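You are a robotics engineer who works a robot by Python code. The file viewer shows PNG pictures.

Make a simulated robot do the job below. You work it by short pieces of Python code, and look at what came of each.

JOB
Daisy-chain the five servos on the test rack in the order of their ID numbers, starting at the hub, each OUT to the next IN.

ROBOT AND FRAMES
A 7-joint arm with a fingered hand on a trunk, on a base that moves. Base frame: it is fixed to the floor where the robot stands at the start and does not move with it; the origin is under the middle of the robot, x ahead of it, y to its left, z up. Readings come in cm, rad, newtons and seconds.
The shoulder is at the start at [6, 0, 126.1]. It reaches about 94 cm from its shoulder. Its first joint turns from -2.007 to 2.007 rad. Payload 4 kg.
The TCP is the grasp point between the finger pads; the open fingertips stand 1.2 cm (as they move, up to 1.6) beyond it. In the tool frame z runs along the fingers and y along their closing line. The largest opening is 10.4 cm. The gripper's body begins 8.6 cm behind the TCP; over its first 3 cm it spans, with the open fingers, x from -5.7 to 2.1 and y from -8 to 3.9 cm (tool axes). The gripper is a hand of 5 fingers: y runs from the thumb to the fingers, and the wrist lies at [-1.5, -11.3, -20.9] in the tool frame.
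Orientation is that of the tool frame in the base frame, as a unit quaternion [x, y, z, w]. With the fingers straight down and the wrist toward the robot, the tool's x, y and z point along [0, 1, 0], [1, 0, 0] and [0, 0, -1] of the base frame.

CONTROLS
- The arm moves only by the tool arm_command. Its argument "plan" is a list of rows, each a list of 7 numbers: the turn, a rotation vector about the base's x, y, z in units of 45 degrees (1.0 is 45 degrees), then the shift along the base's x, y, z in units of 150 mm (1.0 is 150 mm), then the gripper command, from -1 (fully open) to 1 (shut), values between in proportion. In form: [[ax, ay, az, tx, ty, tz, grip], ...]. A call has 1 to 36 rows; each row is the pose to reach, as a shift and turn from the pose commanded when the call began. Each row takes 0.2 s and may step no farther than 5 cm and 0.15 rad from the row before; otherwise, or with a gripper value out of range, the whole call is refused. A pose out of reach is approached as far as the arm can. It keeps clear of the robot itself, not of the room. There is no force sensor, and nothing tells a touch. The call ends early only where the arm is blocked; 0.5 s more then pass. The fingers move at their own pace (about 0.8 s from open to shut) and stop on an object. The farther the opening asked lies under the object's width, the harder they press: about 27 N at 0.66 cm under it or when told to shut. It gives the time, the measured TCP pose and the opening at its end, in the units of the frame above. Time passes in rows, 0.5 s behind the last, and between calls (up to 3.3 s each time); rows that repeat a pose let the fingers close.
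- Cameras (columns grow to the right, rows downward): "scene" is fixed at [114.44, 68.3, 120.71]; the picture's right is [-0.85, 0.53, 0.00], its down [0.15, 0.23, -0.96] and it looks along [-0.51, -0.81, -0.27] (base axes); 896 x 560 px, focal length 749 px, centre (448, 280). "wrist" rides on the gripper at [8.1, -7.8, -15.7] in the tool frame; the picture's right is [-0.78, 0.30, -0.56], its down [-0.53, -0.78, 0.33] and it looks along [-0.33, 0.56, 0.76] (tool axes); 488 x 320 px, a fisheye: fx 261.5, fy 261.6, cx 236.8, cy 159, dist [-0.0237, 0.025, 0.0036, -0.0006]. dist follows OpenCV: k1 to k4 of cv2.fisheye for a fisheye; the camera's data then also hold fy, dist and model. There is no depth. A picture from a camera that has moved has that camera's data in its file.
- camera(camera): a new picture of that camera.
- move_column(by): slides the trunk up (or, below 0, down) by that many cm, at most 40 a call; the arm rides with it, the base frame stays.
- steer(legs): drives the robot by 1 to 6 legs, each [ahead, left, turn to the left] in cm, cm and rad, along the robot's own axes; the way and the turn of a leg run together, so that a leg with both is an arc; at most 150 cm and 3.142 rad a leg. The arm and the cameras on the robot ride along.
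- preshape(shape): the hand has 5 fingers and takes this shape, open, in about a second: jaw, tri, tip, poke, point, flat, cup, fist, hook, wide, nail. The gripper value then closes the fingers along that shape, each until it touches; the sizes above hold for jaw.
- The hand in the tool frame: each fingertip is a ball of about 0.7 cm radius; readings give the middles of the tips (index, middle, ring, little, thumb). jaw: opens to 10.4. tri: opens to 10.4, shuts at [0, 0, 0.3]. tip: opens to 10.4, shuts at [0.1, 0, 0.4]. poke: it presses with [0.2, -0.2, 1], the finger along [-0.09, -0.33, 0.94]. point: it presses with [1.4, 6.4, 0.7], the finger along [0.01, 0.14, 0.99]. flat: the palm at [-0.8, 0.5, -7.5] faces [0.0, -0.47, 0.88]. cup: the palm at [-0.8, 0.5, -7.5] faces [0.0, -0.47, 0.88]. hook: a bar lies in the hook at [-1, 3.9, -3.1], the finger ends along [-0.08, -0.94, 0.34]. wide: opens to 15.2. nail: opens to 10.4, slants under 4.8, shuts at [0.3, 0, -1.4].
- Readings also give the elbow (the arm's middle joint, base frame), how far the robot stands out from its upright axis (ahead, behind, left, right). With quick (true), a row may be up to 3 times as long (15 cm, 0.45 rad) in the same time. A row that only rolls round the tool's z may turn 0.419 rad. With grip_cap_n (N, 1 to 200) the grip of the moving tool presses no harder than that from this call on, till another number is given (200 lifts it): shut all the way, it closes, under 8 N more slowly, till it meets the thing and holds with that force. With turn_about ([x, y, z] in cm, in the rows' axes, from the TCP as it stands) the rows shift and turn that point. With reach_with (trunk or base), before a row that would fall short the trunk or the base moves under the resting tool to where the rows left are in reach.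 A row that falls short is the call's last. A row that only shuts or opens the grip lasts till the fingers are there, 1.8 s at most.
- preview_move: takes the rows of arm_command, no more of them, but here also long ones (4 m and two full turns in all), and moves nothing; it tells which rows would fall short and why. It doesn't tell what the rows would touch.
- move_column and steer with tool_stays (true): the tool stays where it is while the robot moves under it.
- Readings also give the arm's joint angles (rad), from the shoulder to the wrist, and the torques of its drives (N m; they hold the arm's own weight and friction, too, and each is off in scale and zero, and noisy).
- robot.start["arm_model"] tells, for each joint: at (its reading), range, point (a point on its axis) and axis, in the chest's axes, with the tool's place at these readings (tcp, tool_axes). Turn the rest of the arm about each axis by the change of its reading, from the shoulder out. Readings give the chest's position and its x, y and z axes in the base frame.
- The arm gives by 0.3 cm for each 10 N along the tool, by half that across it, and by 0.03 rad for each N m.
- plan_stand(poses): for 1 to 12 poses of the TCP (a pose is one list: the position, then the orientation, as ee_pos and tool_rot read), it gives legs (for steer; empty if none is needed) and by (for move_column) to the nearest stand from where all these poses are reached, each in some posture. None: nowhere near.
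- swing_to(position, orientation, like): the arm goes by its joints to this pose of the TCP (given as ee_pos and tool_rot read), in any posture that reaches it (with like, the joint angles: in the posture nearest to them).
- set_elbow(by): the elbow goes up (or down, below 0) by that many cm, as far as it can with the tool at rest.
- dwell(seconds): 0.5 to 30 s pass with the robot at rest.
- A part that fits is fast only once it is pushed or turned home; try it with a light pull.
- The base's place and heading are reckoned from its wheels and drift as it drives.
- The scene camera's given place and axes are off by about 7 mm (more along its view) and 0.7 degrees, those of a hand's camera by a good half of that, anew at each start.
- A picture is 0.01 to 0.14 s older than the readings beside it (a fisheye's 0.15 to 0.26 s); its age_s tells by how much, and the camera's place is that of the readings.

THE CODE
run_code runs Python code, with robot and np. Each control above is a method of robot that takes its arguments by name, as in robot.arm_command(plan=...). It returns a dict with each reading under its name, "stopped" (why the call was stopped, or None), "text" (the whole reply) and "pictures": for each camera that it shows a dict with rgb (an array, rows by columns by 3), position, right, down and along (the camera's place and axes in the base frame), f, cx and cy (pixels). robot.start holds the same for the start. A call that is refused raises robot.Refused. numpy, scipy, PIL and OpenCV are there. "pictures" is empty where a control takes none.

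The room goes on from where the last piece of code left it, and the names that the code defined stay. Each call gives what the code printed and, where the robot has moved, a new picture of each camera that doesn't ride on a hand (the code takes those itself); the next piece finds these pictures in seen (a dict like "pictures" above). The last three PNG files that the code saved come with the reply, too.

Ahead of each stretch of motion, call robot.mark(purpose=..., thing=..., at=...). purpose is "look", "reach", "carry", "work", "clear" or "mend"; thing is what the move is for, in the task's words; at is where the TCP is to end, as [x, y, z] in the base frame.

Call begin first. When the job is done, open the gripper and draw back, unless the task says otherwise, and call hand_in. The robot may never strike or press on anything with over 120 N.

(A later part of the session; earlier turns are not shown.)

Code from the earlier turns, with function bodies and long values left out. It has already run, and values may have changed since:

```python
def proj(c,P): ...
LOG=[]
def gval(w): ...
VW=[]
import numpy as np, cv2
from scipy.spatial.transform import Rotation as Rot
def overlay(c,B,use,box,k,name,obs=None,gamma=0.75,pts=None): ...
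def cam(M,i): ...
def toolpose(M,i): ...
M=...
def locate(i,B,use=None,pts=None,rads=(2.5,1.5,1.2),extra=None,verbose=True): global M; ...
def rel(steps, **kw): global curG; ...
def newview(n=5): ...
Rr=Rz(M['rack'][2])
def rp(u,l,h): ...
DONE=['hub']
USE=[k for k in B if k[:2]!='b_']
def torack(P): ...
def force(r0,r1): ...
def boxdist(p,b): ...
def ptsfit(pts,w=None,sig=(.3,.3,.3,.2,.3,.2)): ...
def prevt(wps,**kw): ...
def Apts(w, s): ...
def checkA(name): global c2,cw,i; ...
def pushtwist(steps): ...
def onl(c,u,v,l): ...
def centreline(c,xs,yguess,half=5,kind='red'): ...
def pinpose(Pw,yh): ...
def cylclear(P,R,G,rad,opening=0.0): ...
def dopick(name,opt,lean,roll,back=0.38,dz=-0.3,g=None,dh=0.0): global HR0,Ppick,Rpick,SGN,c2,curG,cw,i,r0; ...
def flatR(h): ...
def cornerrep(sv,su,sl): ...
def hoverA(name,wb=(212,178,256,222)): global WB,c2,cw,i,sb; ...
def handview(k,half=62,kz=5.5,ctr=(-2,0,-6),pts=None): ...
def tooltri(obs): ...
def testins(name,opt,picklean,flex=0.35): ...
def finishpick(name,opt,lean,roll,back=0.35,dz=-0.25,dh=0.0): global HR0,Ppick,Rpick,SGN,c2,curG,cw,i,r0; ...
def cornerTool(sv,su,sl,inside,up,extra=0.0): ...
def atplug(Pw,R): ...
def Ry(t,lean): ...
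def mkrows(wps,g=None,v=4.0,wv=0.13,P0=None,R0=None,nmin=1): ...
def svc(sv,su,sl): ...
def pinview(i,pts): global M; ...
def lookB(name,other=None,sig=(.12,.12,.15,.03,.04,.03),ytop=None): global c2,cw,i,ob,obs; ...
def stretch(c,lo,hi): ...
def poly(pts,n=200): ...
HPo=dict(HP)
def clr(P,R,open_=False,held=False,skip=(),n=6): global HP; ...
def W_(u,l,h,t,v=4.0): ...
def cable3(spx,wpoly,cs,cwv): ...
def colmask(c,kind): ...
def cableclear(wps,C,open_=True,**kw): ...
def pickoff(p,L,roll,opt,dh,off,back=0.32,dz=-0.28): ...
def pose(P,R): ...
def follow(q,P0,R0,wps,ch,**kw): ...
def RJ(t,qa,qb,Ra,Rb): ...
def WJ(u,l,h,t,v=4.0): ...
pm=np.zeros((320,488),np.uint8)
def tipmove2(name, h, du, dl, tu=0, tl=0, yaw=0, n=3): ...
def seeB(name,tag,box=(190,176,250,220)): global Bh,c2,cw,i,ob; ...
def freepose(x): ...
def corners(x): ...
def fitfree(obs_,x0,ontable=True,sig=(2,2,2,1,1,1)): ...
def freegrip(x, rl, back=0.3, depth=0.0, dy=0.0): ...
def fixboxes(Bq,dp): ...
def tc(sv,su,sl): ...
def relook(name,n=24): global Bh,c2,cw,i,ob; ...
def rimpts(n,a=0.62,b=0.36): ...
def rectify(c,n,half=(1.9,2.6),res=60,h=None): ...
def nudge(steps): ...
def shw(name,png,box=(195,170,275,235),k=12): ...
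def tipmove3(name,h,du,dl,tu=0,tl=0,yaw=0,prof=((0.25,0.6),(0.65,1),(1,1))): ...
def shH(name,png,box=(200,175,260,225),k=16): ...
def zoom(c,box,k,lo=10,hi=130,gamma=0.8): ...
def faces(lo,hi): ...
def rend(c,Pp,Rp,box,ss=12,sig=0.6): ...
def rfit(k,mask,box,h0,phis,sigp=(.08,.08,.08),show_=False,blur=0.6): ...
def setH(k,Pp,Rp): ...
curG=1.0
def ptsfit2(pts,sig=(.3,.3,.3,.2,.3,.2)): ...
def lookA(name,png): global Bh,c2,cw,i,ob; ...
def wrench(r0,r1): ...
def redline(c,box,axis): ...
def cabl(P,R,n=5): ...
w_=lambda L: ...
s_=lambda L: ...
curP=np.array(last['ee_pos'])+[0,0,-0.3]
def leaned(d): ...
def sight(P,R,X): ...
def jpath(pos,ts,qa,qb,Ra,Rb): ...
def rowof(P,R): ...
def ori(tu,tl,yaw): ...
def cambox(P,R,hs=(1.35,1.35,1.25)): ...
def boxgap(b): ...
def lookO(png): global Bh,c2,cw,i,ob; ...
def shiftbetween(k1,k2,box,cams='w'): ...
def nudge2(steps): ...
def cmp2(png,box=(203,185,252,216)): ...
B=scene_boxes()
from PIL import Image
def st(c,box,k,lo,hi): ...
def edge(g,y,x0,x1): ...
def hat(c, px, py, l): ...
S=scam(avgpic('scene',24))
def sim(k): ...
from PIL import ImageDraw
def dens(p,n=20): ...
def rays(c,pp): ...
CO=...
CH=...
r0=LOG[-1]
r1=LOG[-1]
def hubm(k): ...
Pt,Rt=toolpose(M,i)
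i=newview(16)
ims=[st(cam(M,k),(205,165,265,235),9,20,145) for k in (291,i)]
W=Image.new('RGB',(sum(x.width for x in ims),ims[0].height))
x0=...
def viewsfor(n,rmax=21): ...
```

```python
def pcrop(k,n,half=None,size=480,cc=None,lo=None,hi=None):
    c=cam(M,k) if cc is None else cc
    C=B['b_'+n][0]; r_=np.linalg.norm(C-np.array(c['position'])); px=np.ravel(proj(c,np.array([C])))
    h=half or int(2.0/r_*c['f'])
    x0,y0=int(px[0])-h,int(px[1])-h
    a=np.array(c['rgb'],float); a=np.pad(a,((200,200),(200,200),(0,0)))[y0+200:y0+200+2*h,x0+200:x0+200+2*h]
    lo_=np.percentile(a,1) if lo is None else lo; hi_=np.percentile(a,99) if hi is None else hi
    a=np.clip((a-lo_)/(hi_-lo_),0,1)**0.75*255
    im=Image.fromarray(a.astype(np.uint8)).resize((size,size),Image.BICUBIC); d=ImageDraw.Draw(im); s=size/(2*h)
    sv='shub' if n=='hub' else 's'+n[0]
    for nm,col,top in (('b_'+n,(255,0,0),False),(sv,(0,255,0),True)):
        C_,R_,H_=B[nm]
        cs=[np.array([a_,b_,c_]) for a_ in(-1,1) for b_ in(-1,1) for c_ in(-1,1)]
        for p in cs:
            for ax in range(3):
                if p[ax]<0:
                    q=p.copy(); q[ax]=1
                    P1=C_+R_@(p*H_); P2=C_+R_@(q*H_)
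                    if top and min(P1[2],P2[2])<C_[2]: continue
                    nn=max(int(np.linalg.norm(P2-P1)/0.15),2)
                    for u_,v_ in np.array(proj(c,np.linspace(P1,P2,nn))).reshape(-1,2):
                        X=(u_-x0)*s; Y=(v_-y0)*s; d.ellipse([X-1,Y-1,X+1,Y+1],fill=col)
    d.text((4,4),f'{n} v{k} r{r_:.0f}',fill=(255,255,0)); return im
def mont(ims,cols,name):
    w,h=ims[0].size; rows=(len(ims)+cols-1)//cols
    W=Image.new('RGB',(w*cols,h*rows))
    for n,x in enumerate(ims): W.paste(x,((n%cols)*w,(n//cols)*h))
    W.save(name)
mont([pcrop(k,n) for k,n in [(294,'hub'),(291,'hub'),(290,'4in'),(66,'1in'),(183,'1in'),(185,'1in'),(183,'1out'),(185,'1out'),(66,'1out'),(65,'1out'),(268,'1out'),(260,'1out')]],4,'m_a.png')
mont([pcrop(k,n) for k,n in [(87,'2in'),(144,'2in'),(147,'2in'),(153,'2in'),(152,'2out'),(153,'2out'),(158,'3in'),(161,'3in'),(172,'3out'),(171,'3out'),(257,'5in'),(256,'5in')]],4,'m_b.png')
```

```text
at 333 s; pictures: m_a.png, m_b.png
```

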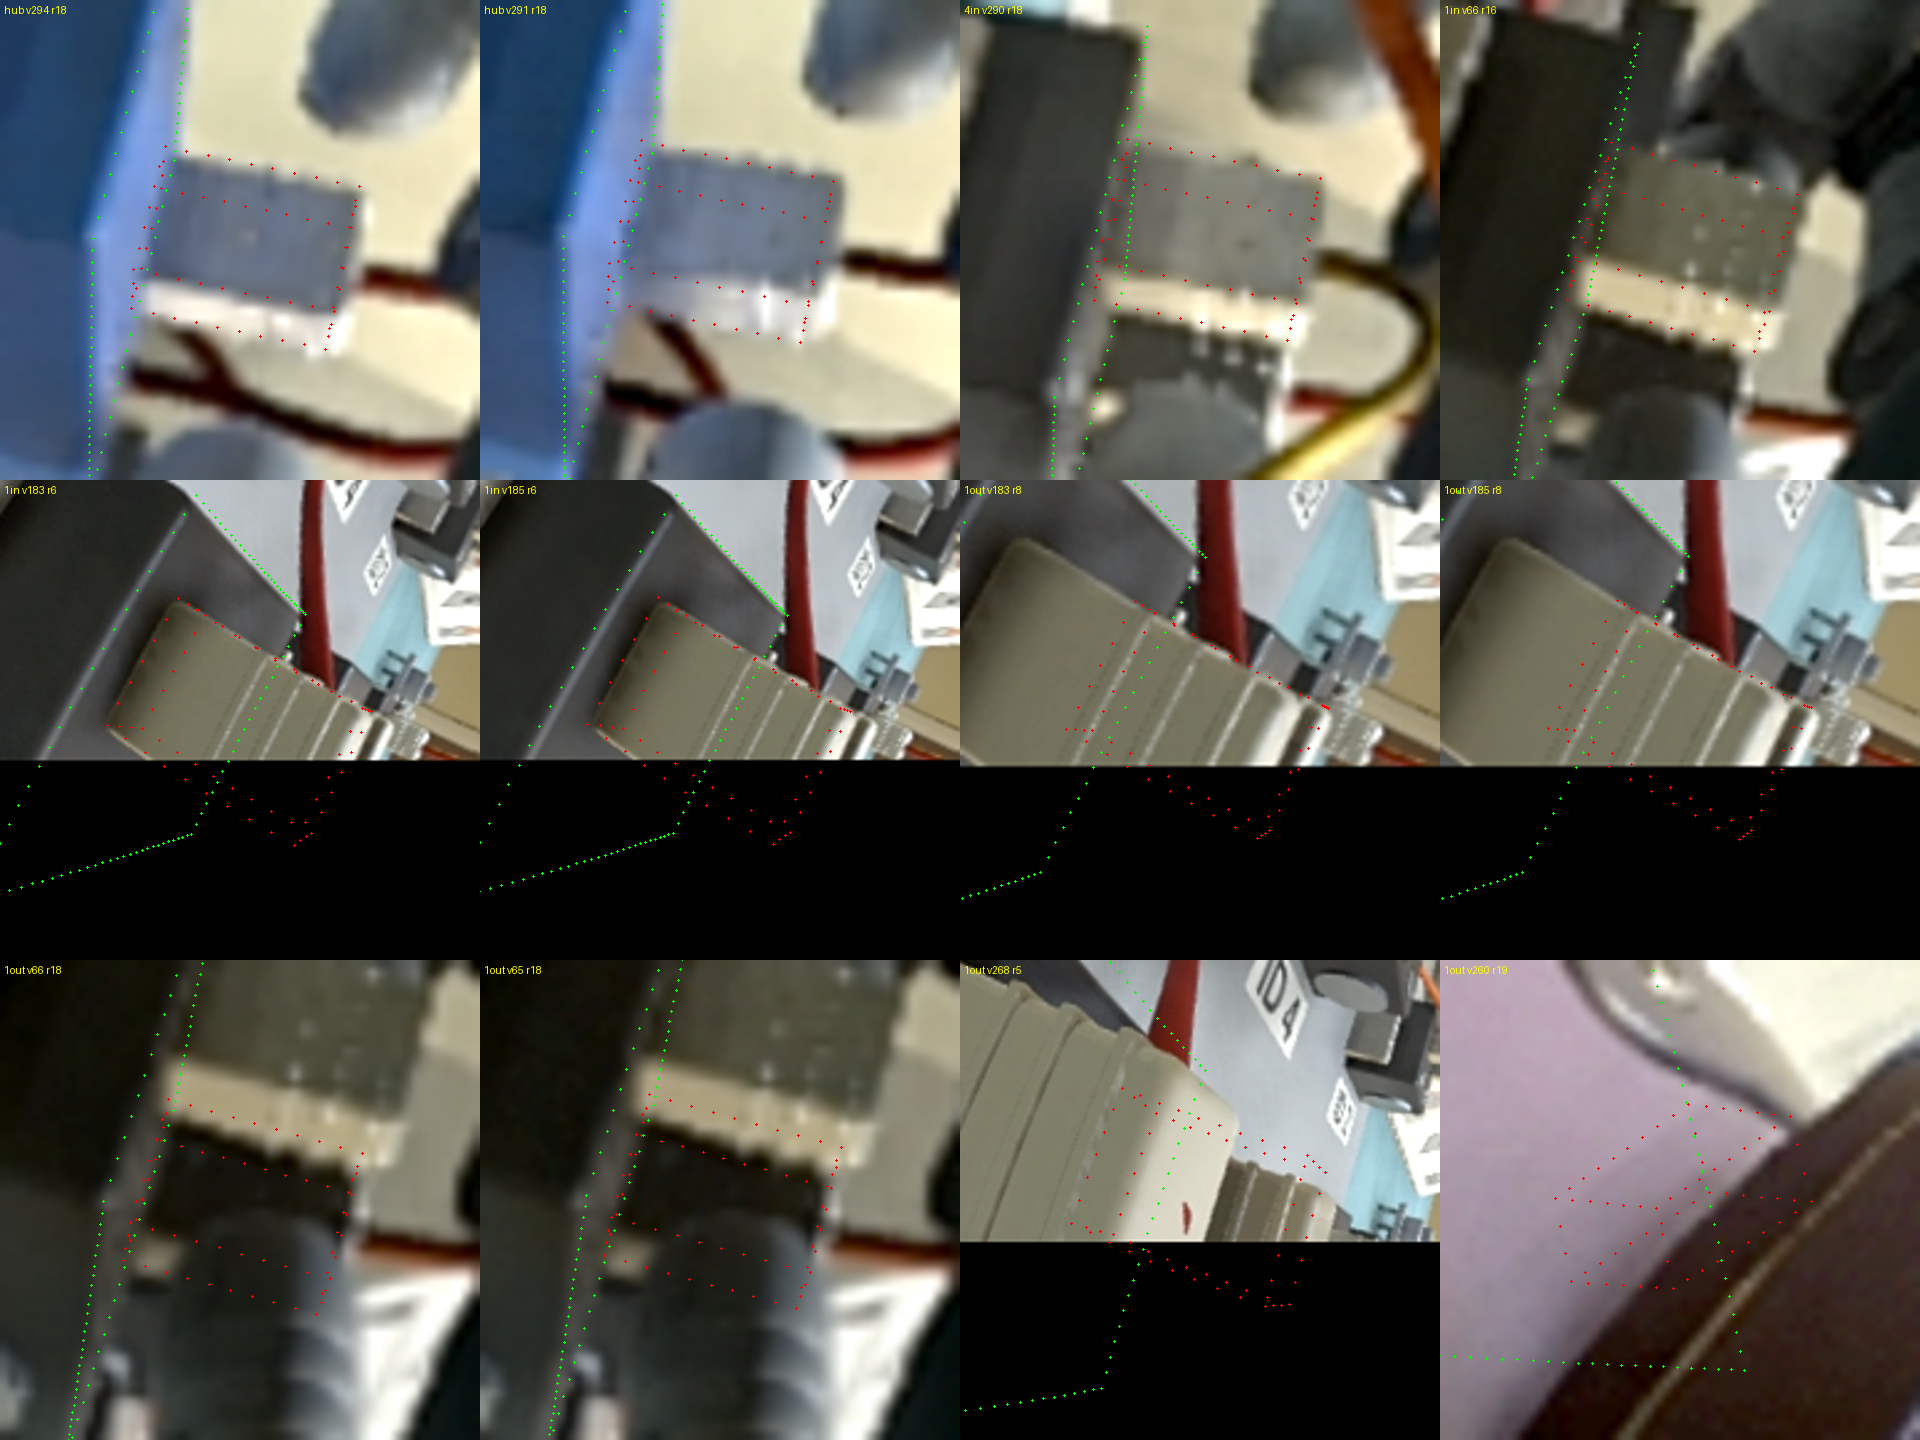

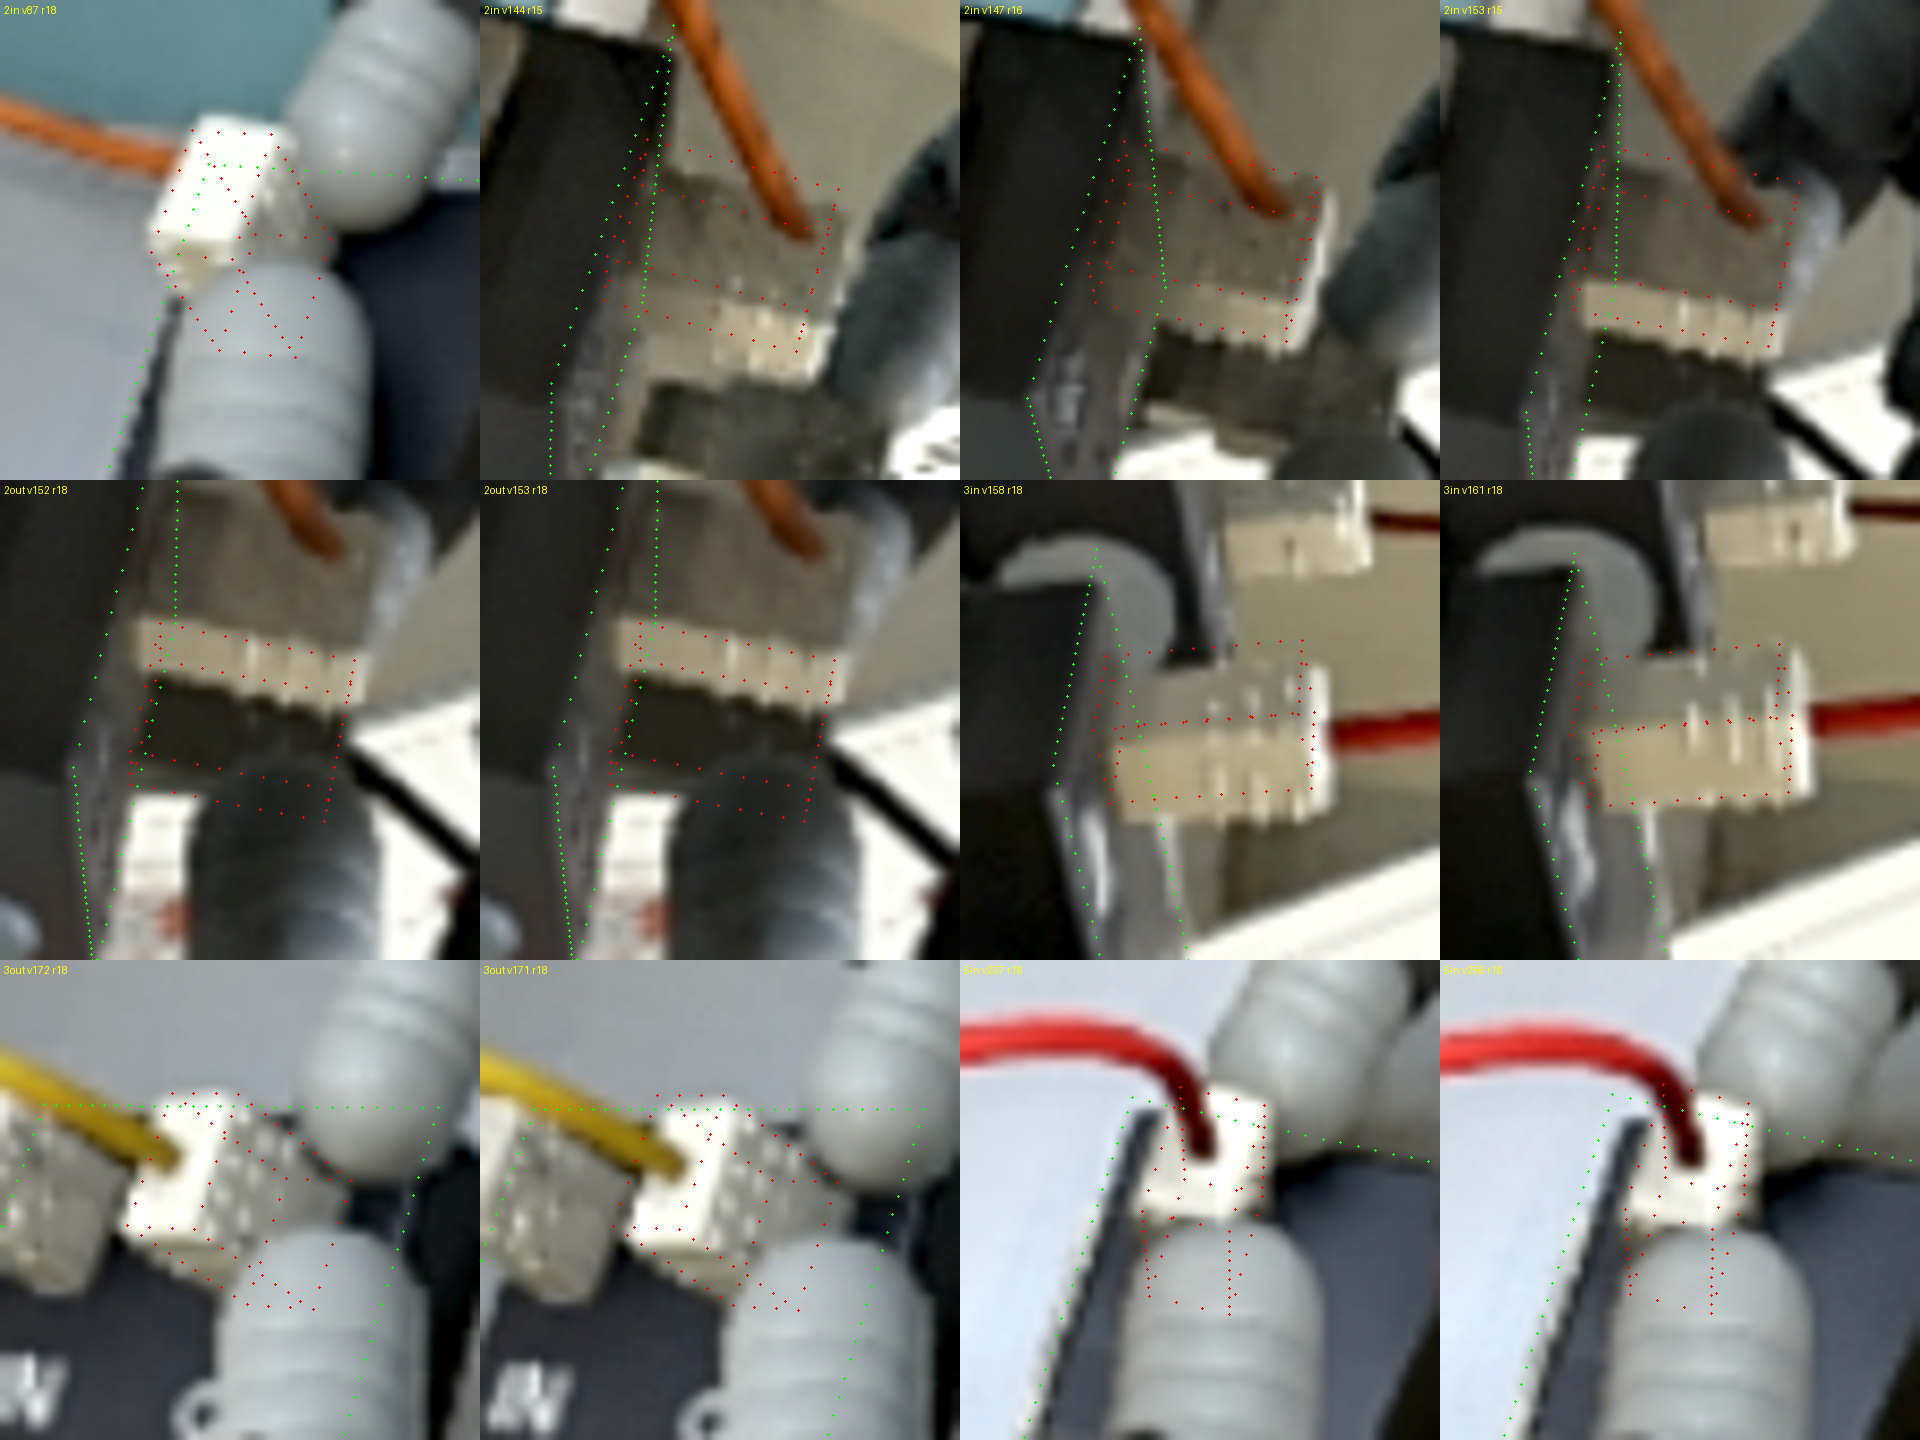

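```python
c=cam(M,183); print(np.ravel(proj(c,np.array([B['b_1in'][0]]))), torack(np.array(c['position'])))
px=np.ravel(proj(c,np.array([B['b_1in'][0]]))).astype(int)
overlay(c,B,['s1','b_1in','b_1out','b_3in','b_3out'],(px[0]-70,240,px[0]+100,320),9,'w_a.png',gamma=0.5)
c=cam(M,272); print(torack(np.array(c['position'])))
overlay(c,B,['s1','b_1in'],(0,130,300,320),5,'w_b.png',gamma=0.45)
```

```text
[ 98.918 305.756] [-3.418 17.393  5.731]
[-4.331 14.056  4.856]
at 333 s; pictures: w_a.png, w_b.png
```

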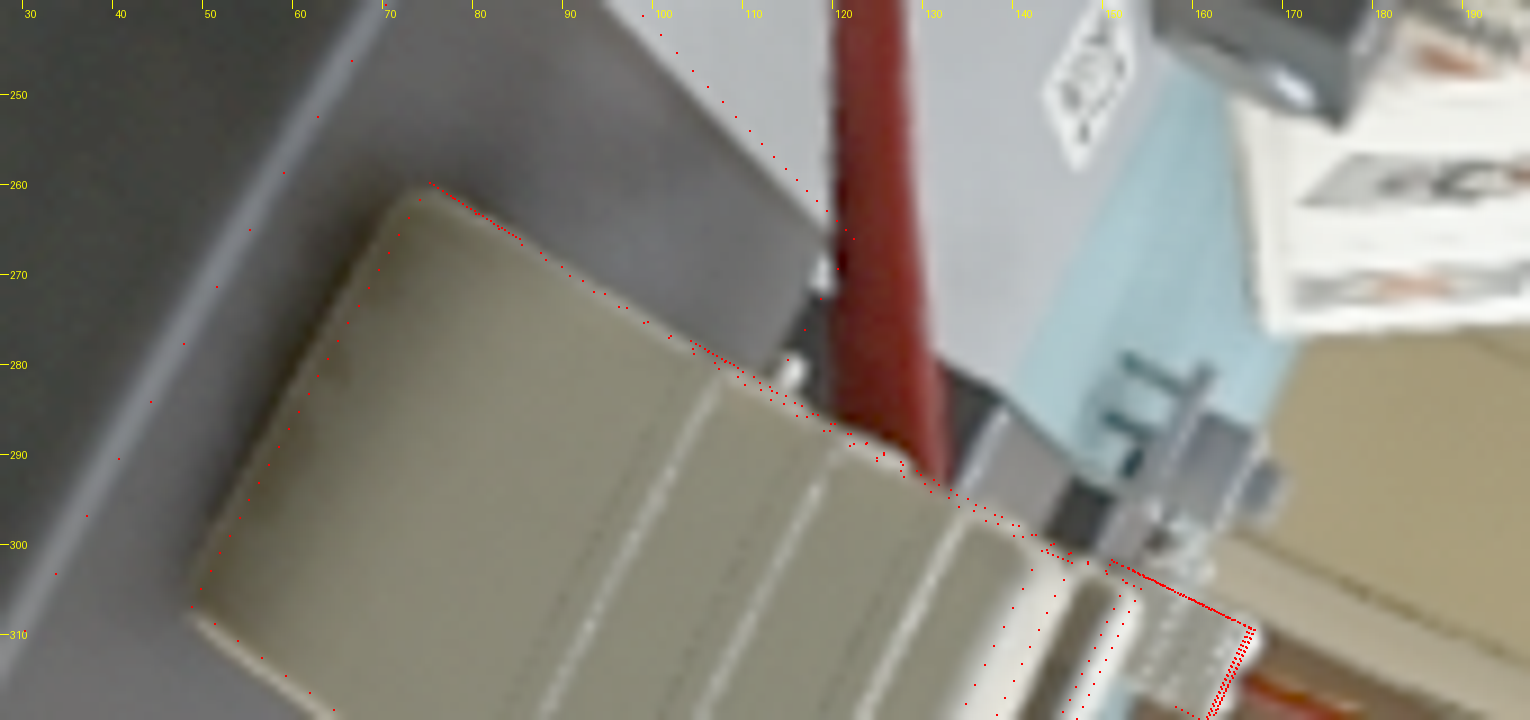

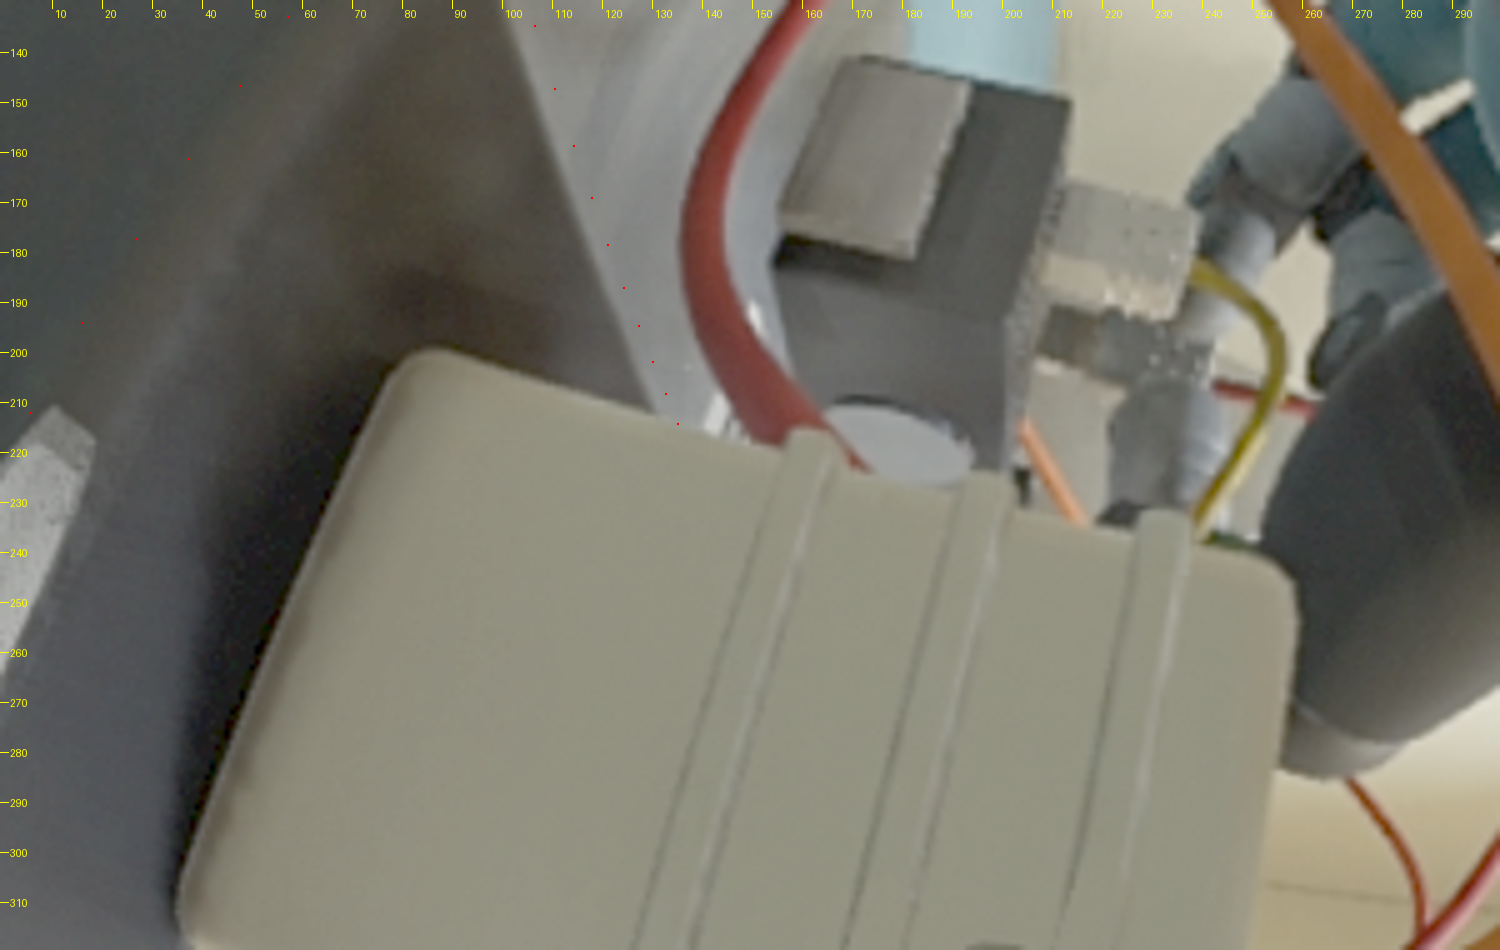

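```python
socks={n:torack(B['b_'+n][0]) for n in DONE}
rowsL=[]
for k,L in enumerate(LOG):
    P=np.array(L['ee_pos']); R=Rot.from_quat(L['tool_rot']).as_matrix()
    t=np.array(L['fingertips']); pin=torack(P+R@((t[0]+t[4])/2))
    n=min(socks,key=lambda n:np.linalg.norm(socks[n][:2]-pin[:2])); d=np.linalg.norm(socks[n][:2]-pin[:2])
    rowsL.append((k,n,d,pin))
last=None
for k,n,d,pin in rowsL:
    if d<1.3 and pin[2]<8.5:
        if last is None or last[1]!=n or k-last[2]>1: ref=k; print('---',n)
        last=(k,n,k); L=LOG[k]
        f,fz=force(LOG[ref],L)
        print(k,L['clock'],pin.round(2),L['gripper_width'],L['shape'],np.round(f,1),round(fz,1))
```

```text
--- hub
12 25.5 [5.08 9.46 6.32] 0.66 nail [-0. -0. -0.] -0.0
13 26.9 [4.96 9.69 5.77] 0.66 nail [0.2 0.  0.6] 0.7
14 28.3 [4.89 9.78 5.45] 0.66 nail [-0.2  0.2  2.9] 2.8
15 29.5 [4.94 9.87 5.08] 0.66 nail [0.5 0.3 1.4] 1.6
16 30.2 [4.77 9.99 4.93] 0.65 nail [ 2.7 -1.4 -1. ] 0.3
17 30.8 [5.05 9.92 4.98] 0.64 nail [-0.  -0.1  0.2] 0.2
18 31.8 [ 4.77 10.16  5.03] 0.55 nail [ 1.2 -0.3  2.1] 2.6
19 37.2 [5.59 8.6  5.84] 0.49 nail [-12.9  -7.  -12.6] -20.6
--- hub
23 47.1 [5.08 8.71 5.96] 0.53 nail [-0. -0. -0.] -0.0
24 48.1 [4.98 8.98 5.38] 0.53 nail [-0.7  0.4  0.7] 0.4
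25 49.4 [4.93 9.02 4.87] 0.55 nail [ 0.8 -0.3  5.9] 6.3
26 50.7 [4.97 9.   4.83] 0.54 nail [-2.2  0.5  8.2] 7.2
27 52.1 [4.89 8.97 4.37] 0.55 nail [-1.1 -1.  10. ] 9.5
28 53.0 [4.88 9.07 4.32] 0.56 nail [ 2.3 -1.5 14.9] 16.1
29 54.2 [4.82 8.96 4.41] 0.53 nail [ 1.8 -0.2  0.5] 1.3
30 55.8 [4.78 8.97 4.92] 2.07 nail [-1.5  1.   0.9] 0.2
--- 1out
35 66.4 [-2.92  8.6   5.14] 0.47 nail [-0. -0. -0.] -0.0
--- 1out
37 71.7 [-3.24  8.99  4.02] 2.49 nail [-0. -0. -0.] -0.0
--- 1in
42 81.2 [-4.12 11.67  6.41] 0.02 tip [-0. -0. -0.] -0.0
43 82.3 [-4.27 11.61  5.74] 0.02 tip [ 0.7 -0.3 -0.4] 0.0
44 83.6 [-4.39 11.62  4.55] 0.02 tip [-1.   0.2  8.6] 8.0
45 84.2 [-4.31 11.63  4.48] 0.02 tip [-2.2 -2.4 15.9] 13.9
46 86.1 [-4.27 11.81  7.53] 2.84 tip [-0.3 -1.1 -1.3] -1.7
--- 1out
53 98.3 [-3.9   9.52  6.44] 0.67 nail [-0. -0. -0.] -0.0
54 99.6 [-4.28  9.58  5.97] 0.67 nail [-0.8  0.1  0.8] 0.5
55 101.0 [-4.2  9.5  5.3] 0.68 nail [ 0.2 -0.   6.8] 6.8
56 102.0 [-4.17  9.71  4.79] 0.68 nail [ 1.1 -1.2  7.7] 8.4
57 103.1 [-4.2   9.77  4.48] 0.68 nail [ 0.   1.6 13.7] 13.5
--- 1in
58 104.8 [-4.1  12.88  7.86] 2.43 nail [-0. -0. -0.] -0.0
--- 2in
64 119.2 [ 4.82 -9.56  6.34] 0.38 nail [-0. -0. -0.] -0.0
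65 120.1 [ 4.84 -9.66  5.45] 0.38 nail [-0.3  0.9  1.9] 1.5
66 121.5 [ 4.93 -9.95  4.94] 0.41 nail [-1.8 -0.2 13.6] 12.3
67 122.5 [ 4.86 -9.93  4.39] 0.4 nail [-1.5 -2.5 11.2] 10.7
68 123.1 [ 4.85 -9.92  4.37] 0.43 nail [ 0.2 -1.7 18.8] 19.3
--- 3in
74 139.4 [-4.25 -9.68  6.03] 0.38 nail [-0. -0. -0.] -0.0
75 141.1 [-4.15 -9.73  5.79] 0.34 nail [-1.   0.4  1.8] 1.0
76 142.7 [ -4.22 -10.1    4.98] 0.45 nail [-2.6 -0.8 14.9] 13.2
77 143.6 [ -4.11 -10.14   4.85] 0.46 nail [ 0.1 -2.2 17.3] 17.8
78 144.8 [ -4.13 -10.21   5.37] 0.27 nail [-0.1  0.5  1.3] 1.1
--- 3in
90 177.3 [-3.93 -9.53  6.37] 0.56 nail [-0. -0. -0.] -0.0
91 178.1 [-4.2  -9.47  5.64] 0.56 nail [-0.1  0.7  0.7] 0.4
92 179.7 [-4.13 -9.55  4.78] 0.58 nail [ 1.3 -0.2 10.2] 11.2
93 180.5 [-4.14 -9.53  4.51] 0.59 nail [-2.8 -0.5 16.8] 14.9
--- 3out
94 182.3 [ -4.15 -11.24   7.95] 2.41 nail [-0. -0. -0.] -0.0
--- 2out
103 203.8 [  4.68 -11.88   5.95] 0.23 nail [-0. -0. -0.] -0.0
104 204.5 [  4.8  -11.66   5.86] 0.25 nail [ 0.2 -0.8 -0.8] -0.6
105 205.8 [  4.89 -11.57   5.2 ] 0.23 nail [-1.  -2.8  7.8] 7.6
106 206.7 [  4.86 -11.66   4.89] 0.23 nail [-1.8 -1.9 11.6] 10.9
107 207.4 [  4.77 -11.73   4.74] 0.22 nail [-3.7 -1.2 16.6] 15.0
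108 208.6 [  4.92 -11.51   4.95] 2.69 nail [ 0.1 -1.2 -1.2] -1.0
--- 3out
114 219.7 [ -4.41 -12.36   6.55] 0.52 nail [-0. -0. -0.] -0.0
115 222.3 [ -4.2  -12.6    5.86] 0.52 nail [-0.8 -0.8 -2. ] -2.3
116 223.6 [ -4.1  -12.6    5.08] 0.53 nail [ 0.4 -1.4  4.9] 5.3
117 225.0 [ -4.11 -12.88   4.67] 0.4 nail [-2.  -1.6  7.4] 6.3
118 226.0 [ -4.17 -12.91   4.33] 0.42 nail [-3.8 -3.1 14.9] 12.9
119 226.4 [ -4.1  -12.93   4.32] 0.43 nail [-3.8 -2.8 21. ] 19.0
120 227.6 [ -3.77 -12.62   4.04] 2.89 nail [-1.1 -0.6 -1.5] -2.1
--- 4in
128 243.0 [4.71 1.99 6.29] 0.38 nail [-0. -0. -0.] -0.0
129 244.0 [5.01 1.56 5.78] 0.38 nail [ 0.3  0.2 -0.1] 0.1
130 245.2 [4.95 1.54 5.4 ] 0.2 nail [ 0.9  1.4 10.9] 11.5
131 246.1 [5.   1.52 5.46] 0.17 nail [ 0.9  2.4 14.2] 14.8
132 247.1 [4.73 1.36 5.76] 0.08 nail [ 1.4 -0.4 -1.1] -0.3
--- 4in
140 263.4 [5.28 1.11 6.69] 0.32 nail [-0. -0. -0.] -0.0
141 264.5 [4.99 0.94 5.36] 0.32 nail [ 0.7 -0.5 -0.2] 0.3
142 265.0 [5.06 1.33 5.53] 0.35 nail [ 2.9 -2.2 -1.7] 0.2
143 266.0 [5.12 1.21 5.17] 0.33 nail [ 2.5 -2.9  6.2] 7.8
144 267.0 [5.2 1.3 5.2] 0.33 nail [ 2.2 -1.5  5.4] 6.7
145 267.8 [5.17 1.26 5.22] 0.33 nail [ 3.3 -2.5  0.7] 2.8
146 268.8 [5.13 1.05 5.47] 0.33 nail [ 1.3 -0.4  0.4] 1.1
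147 269.5 [5.1  1.06 5.21] 0.32 nail [ 2.6 -0.2  6.5] 7.9
148 270.4 [4.94 0.86 5.4 ] 0.32 nail [ 5.2 -0.2  2.7] 5.4
149 271.4 [4.96 0.62 5.47] 0.3 nail [ 3.1 -0.2 -0.5] 1.1
150 272.3 [5.01 0.72 5.28] 0.33 nail [2.9 0.1 5.6] 7.2
151 273.3 [5.14 1.   5.39] 0.35 nail [ 3.9 -0.4 -1. ] 1.0
152 274.5 [5.07 1.09 5.16] 0.35 nail [ 4.6 -1.6  3.2] 5.8
153 275.3 [5.15 1.17 5.01] 0.35 nail [ 4.5 -1.1  7. ] 9.5
154 276.3 [4.95 1.15 4.53] 0.33 nail [ 5.6  0.5 10.4] 13.4
155 277.2 [4.94 1.09 4.56] 0.36 nail [ 6.4  0.9 16. ] 19.3
156 278.9 [4.82 1.37 7.21] 2.49 nail [ 4.3 -1.  -2.6] -0.3
--- 5in
160 289.3 [-4.16  0.63  6.18] 0.67 nail [-0. -0. -0.] -0.0
161 290.9 [-3.93  0.89  5.77] 0.67 nail [ 2.3  0.4 -0.5] 1.1
162 292.2 [-4.08  0.61  5.32] 0.76 nail [-0.3  0.1  5.3] 5.1
163 292.8 [-4.15  0.67  5.16] 0.76 nail [-2.4  0.5 14.6] 13.0
164 294.0 [-4.06  0.69  5.16] 0.81 nail [-4.7 -1.6 17. ] 13.7
165 295.0 [-4.19  0.98  4.84] 0.8 nail [-0.2 -0.8  5.7] 5.4
166 295.6 [-4.13  0.92  4.57] 0.81 nail [ 0.2 -0.   9.6] 9.8
167 297.7 [-4.19  0.61  7.63] 2.68 nail [ 0.2  1.7 -0.4] -0.2
--- 4out
175 312.1 [ 4.89 -0.95  6.6 ] 0.33 nail [-0. -0. -0.] -0.0
176 313.2 [ 4.58 -1.21  5.7 ] 0.33 nail [-1.   1.9  1.3] 0.5
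177 314.4 [ 4.67 -1.12  5.51] 0.33 nail [-1.2  2.8  3. ] 2.0
178 315.7 [ 4.93 -0.88  5.46] 0.31 nail [1.5 1.  4.3] 4.9
179 316.5 [ 4.91 -0.99  5.42] 0.31 nail [1.5 1.5 9.9] 10.4
180 317.3 [ 4.77 -0.86  5.26] 0.28 nail [1.1 0.3 9.5] 10.0
181 318.1 [ 4.69 -0.87  5.15] 0.26 nail [ 1.6 -2.   8.4] 9.4
182 318.9 [ 4.69 -0.9   4.7 ] 0.26 nail [ 0.3  0.7 12.2] 12.2
183 320.5 [ 4.6  -0.79  4.76] 2.76 nail [-0.4  1.4  1.9] 1.5
--- 4in
184 321.4 [4.94 1.34 4.93] 2.47 nail [-0. -0. -0.] -0.0
185 323.1 [4.85 1.36 4.92] 0.71 nail [-0.8 -0.4  1.4] 1.0
186 324.1 [4.91 1.34 4.8 ] 0.6 nail [-0.1 -0.1  9.5] 9.4
187 324.9 [4.71 1.28 4.79] 0.6 nail [-0.7 -1.2 12.9] 12.7
188 326.2 [4.84 1.32 4.81] 2.62 nail [ 2.3 -0.7 -1.2] 0.1
--- hub
189 328.4 [4.8  9.11 4.96] 2.87 nail [-0. -0. -0.] -0.0
190 330.4 [4.69 9.1  4.63] 0.54 nail [-0.7 -0.9  0.3] -0.2
191 331.6 [4.73 9.15 4.48] 0.51 nail [ 2.  -2.3 12.5] 13.7
192 332.9 [4.93 9.15 4.88] 2.76 nail [-0.3  0.3  0.3] 0.2
at 333 s; pictures: none, as the robot has not moved
```

```python
c290=cam(M,290)
CR=cable3([(402,362),(392,366),(380,370.5),(362,375.5),(348,377)],[(205,319),(185,285),(168,245),(162,215),(167,190),(180,168),(190,156)],S,c290)
Pt,Rt=toolpose(M,i); pin=torack(Pt+Rt@np.array([0.3,-0.05,-1.5])); print(pin)
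s1=torack(B['b_1out'][0]); print(s1)
du=s1[0]-4.9
steps=[(0,0.4,1.2),(-0.2,1.3,2.7),(-1.6,1.9,3.6),(-4.3,2.1,3.7),(-7.0,2.1,3.3),(du+0.3,1.9,2.3),(du,1.3,1.2),(du,0.5,0.3),(du,0.0,-0.1)]
def chk(steps,cabs):
    best={}; prev=np.zeros(3)
    for n,s in enumerate(steps):
        for t in (0.33,0.67,1):
            P=Pt+Rr@(prev+(np.array(s)-prev)*t)
            for k,(v,rad) in HPo.items():
                w=P+Rt@np.array(v)
                for nm,C in cabs.items():
                    Cd=np.concatenate([np.linspace(C[q],C[q+1],6) for q in range(len(C)-1)])
                    d=np.linalg.norm(Cd-w,axis=1).min()-rad-0.12
                    if d<best.get((k,nm),(9,))[0]: best[(k,nm)]=(round(float(d),1),n+1)
                for nm,b in B.items():
                    d=boxdist(w,b)-rad
                    if d<best.get((k,nm),(9,))[0]: best[(k,nm)]=(round(float(d),1),n+1)
        prev=np.array(s)
    print(sorted(best.items(),key=lambda kv:kv[1][0])[:14])
COf=np.array([rp(-4.06,9.2,5.2),rp(-4.0,9.2,6.2),rp(-3.4,9.05,7.0)]+list(CO[1:]))
chk(steps,{'orange':COf,'hubloop':CH,'red':CR[1:]})
print(robot.preview_move(plan=[[0,0,0,*map(float,Rr@np.array(s)/15),curG] for s in steps])['text'][:200])
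```

```text
[-3.3 11.2  4.6] 2.7 | [-2.5 10.1  3.8] 0.0 | [-1.3  8.9  2.9] 0.0 | [0.4 7.3 1.8] 0.0 | [1.9 6.3 1.4] 0.0 | 
[4.806 9.223 4.751]
[-4.064  9.195  4.344]
[(('mdip', 'hubloop'), (-0.3, 1)), (('thumb', 'hubloop'), (-0.1, 1)), (('thumb', 's1'), (0.2, 9)), (('mdip', 'orange'), (0.3, 9)), (('thumb', 'orange'), (0.4, 1)), (('idx', 'red'), (0.5, 9)), (('idx', 'b_hub'), (0.5, 1)), (('mpip', 'orange'), (0.5, 9)), (('idx', 'b_1out'), (0.5, 8)), (('idx', 's1'), (0.7, 9)), (('thumb', 'shub'), (0.7, 1)), (('thumb', 'b_hub'), (0.7, 1)), (('thumb', 'b_1out'), (0.7, 9)), (('mdip', 'b_1out'), (0.7, 9))]
every row is in reach
fingertips at the last pose, as now bent (base frame): [[80.2, 0.0, 90.2], [78.1, 3.0, 92.4], [77.5, 3.0, 94.2], [77.3, 3.1, 95.5], [76.1, 1.2, 89.7]]
at 333 s; pictures: scene
```

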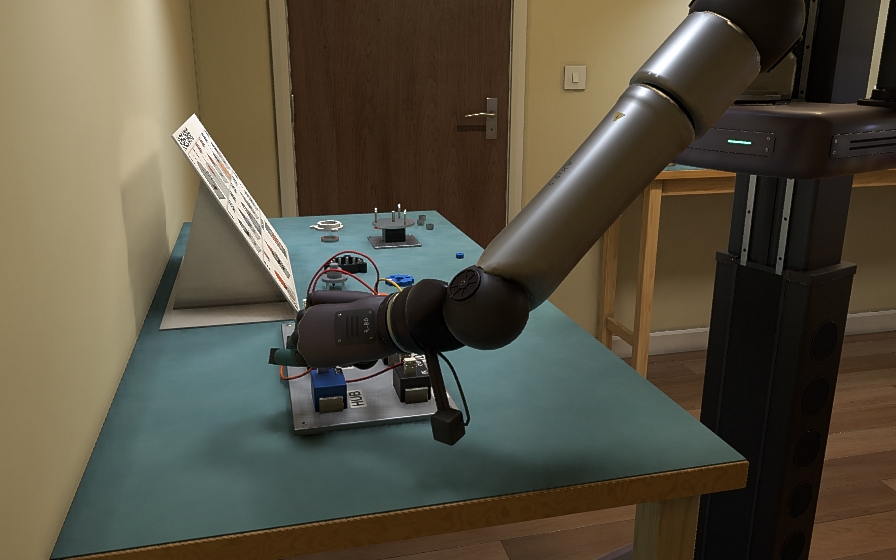

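```python
end=curP+Rr@np.array(steps[-1])
robot.mark(purpose='reach',thing='orange cable plug in ID1 OUT',at=[float(x) for x in end])
r=rel([(Rr@np.array(s),None,gval(2.7)) for s in steps])
r0=LOG[-1]
i=newview(16)
locate(i,B,USE,extra=pm>0,rads=(4,3,2,1.5,1.2))
Pt,Rt=toolpose(M,i); print(torack(Pt+Rt@np.array([0.3,-0.05,-1.5])).round(2))
overlay(cam(M,i),B,['s1','b_1in','b_1out'],(185,135,285,245),9,'w_a.png')
st(cam(M,i),(205,150,265,235),12,10,145).save('w_b.png')
```

```text
t 335.2 stopped None pos [77.84, -0.7, 89.41] rot [0.707, 0.501, -0.363, 0.342] w 2.79 tips [0.26, 2.11, -1.44] [0.23, -2.24, -1.46]
  q [-0.866, 1.55, -0.66, 1.353, -0.764, 0.798, 1.356] tau [-0.13, -18.84, -6.31, -1.31, -0.5, 0.9, 0.07] elbow [48.8, 26.64, 126.85] chest [20.18, 0.38, 126.1]
view 295 n 409 rms 0.88 corr [ 0.008 -0.05  -0.059  0.001  0.002  0.   ] tool [77.92  -0.576 89.376]
[-4.11  9.31  4.76]
at 335 s; pictures: scene, w_a.png, w_b.png
```

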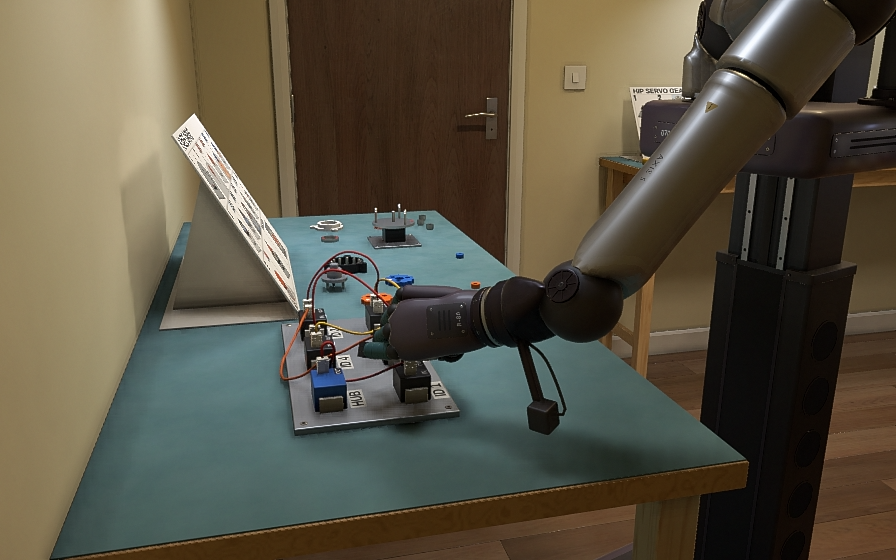

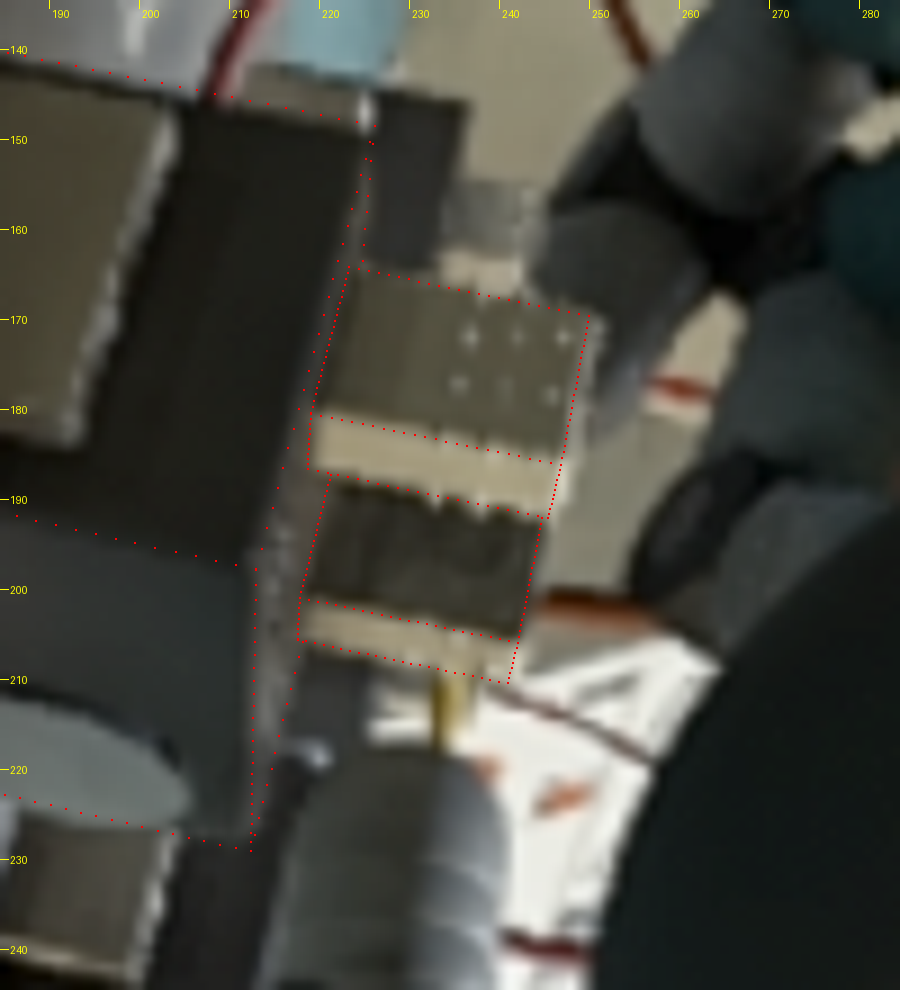

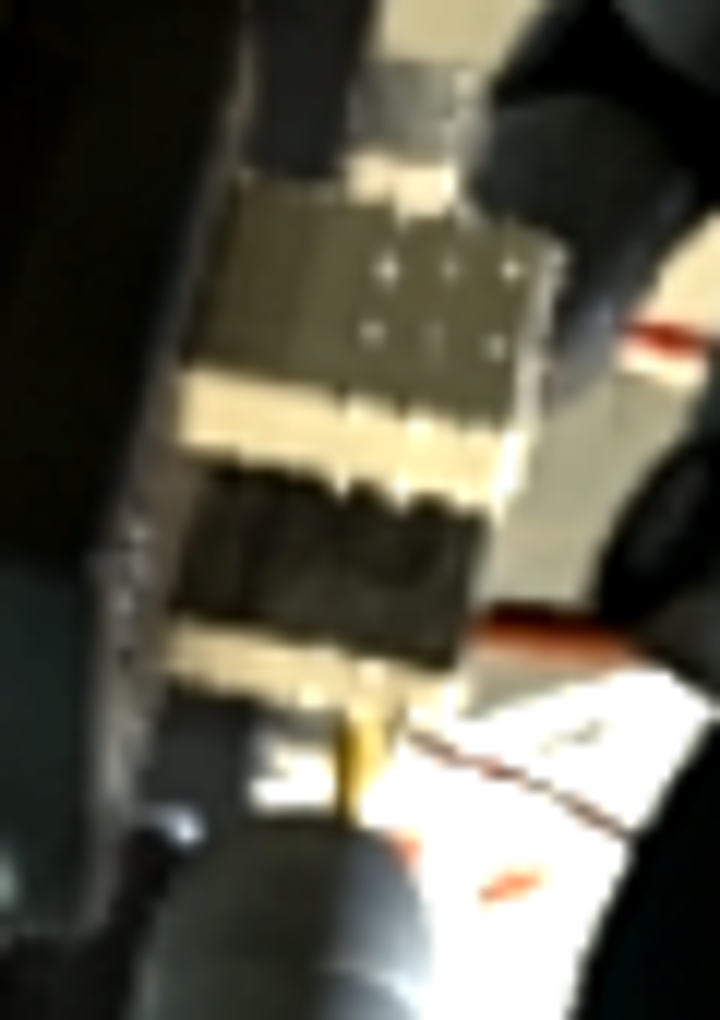

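```python
def prof(k,n,ulo=-0.62,h0=3.2,h1=5.6):
    # rectified image of the plane of the plug's left face / front face
    c=cam(M,k); s=torack(B['b_'+n][0]); g=np.array(c['rgb'],np.float32)
    hs=np.arange(h1,h0,-0.005); 
    a=np.arange(1.0,-0.58,-0.005); b=np.arange(0.35,-0.9,-0.005)
    pts=[(s[0]+x,s[1]+0.35) for x in a]+[(s[0]-0.58,s[1]+y) for y in b]
    G=np.array([[rp(u,l,0)[0],rp(u,l,0)[1]] for u,l in pts])
    P=np.zeros((len(hs),len(G),3)); P[:,:,:2]=G[None]; P[:,:,2]=hs[:,None]+rp(0,0,0)[2]
    px=np.array(proj(c,P.reshape(-1,3))).reshape(len(hs),len(G),2).astype(np.float32)
    import cv2
    im=cv2.remap(g,px[...,0]-0.5,px[...,1]-0.5,cv2.INTER_CUBIC)
    x=Image.fromarray((np.clip((im-10)/150,0,1)**0.8*255).astype(np.uint8)); d=ImageDraw.Draw(x)
    for h in (3.54,5.15):
        y=(h1-h)/0.005
        for xx in range(0,len(G),12): d.line([xx,y,xx+3,y],fill=(255,0,0))
    for xx in ((1.0-0.58)/0.005,len(a),len(a)+0.7/0.005):
        for y in range(0,len(hs),12): d.line([xx,y,xx,y+3],fill=(255,0,0))
    d.text((4,4),f'{n} v{k}',fill=(255,255,0)); return x
mont([prof(291,'hub'),prof(294,'hub'),prof(295,'1out'),prof(285,'4in'),prof(290,'4in'),prof(295,'1in'),prof(153,'2in'),prof(153,'2out'),prof(290,'4out')],3,'m_a.png')
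```

```text
at 335 s; pictures: m_a.png
```

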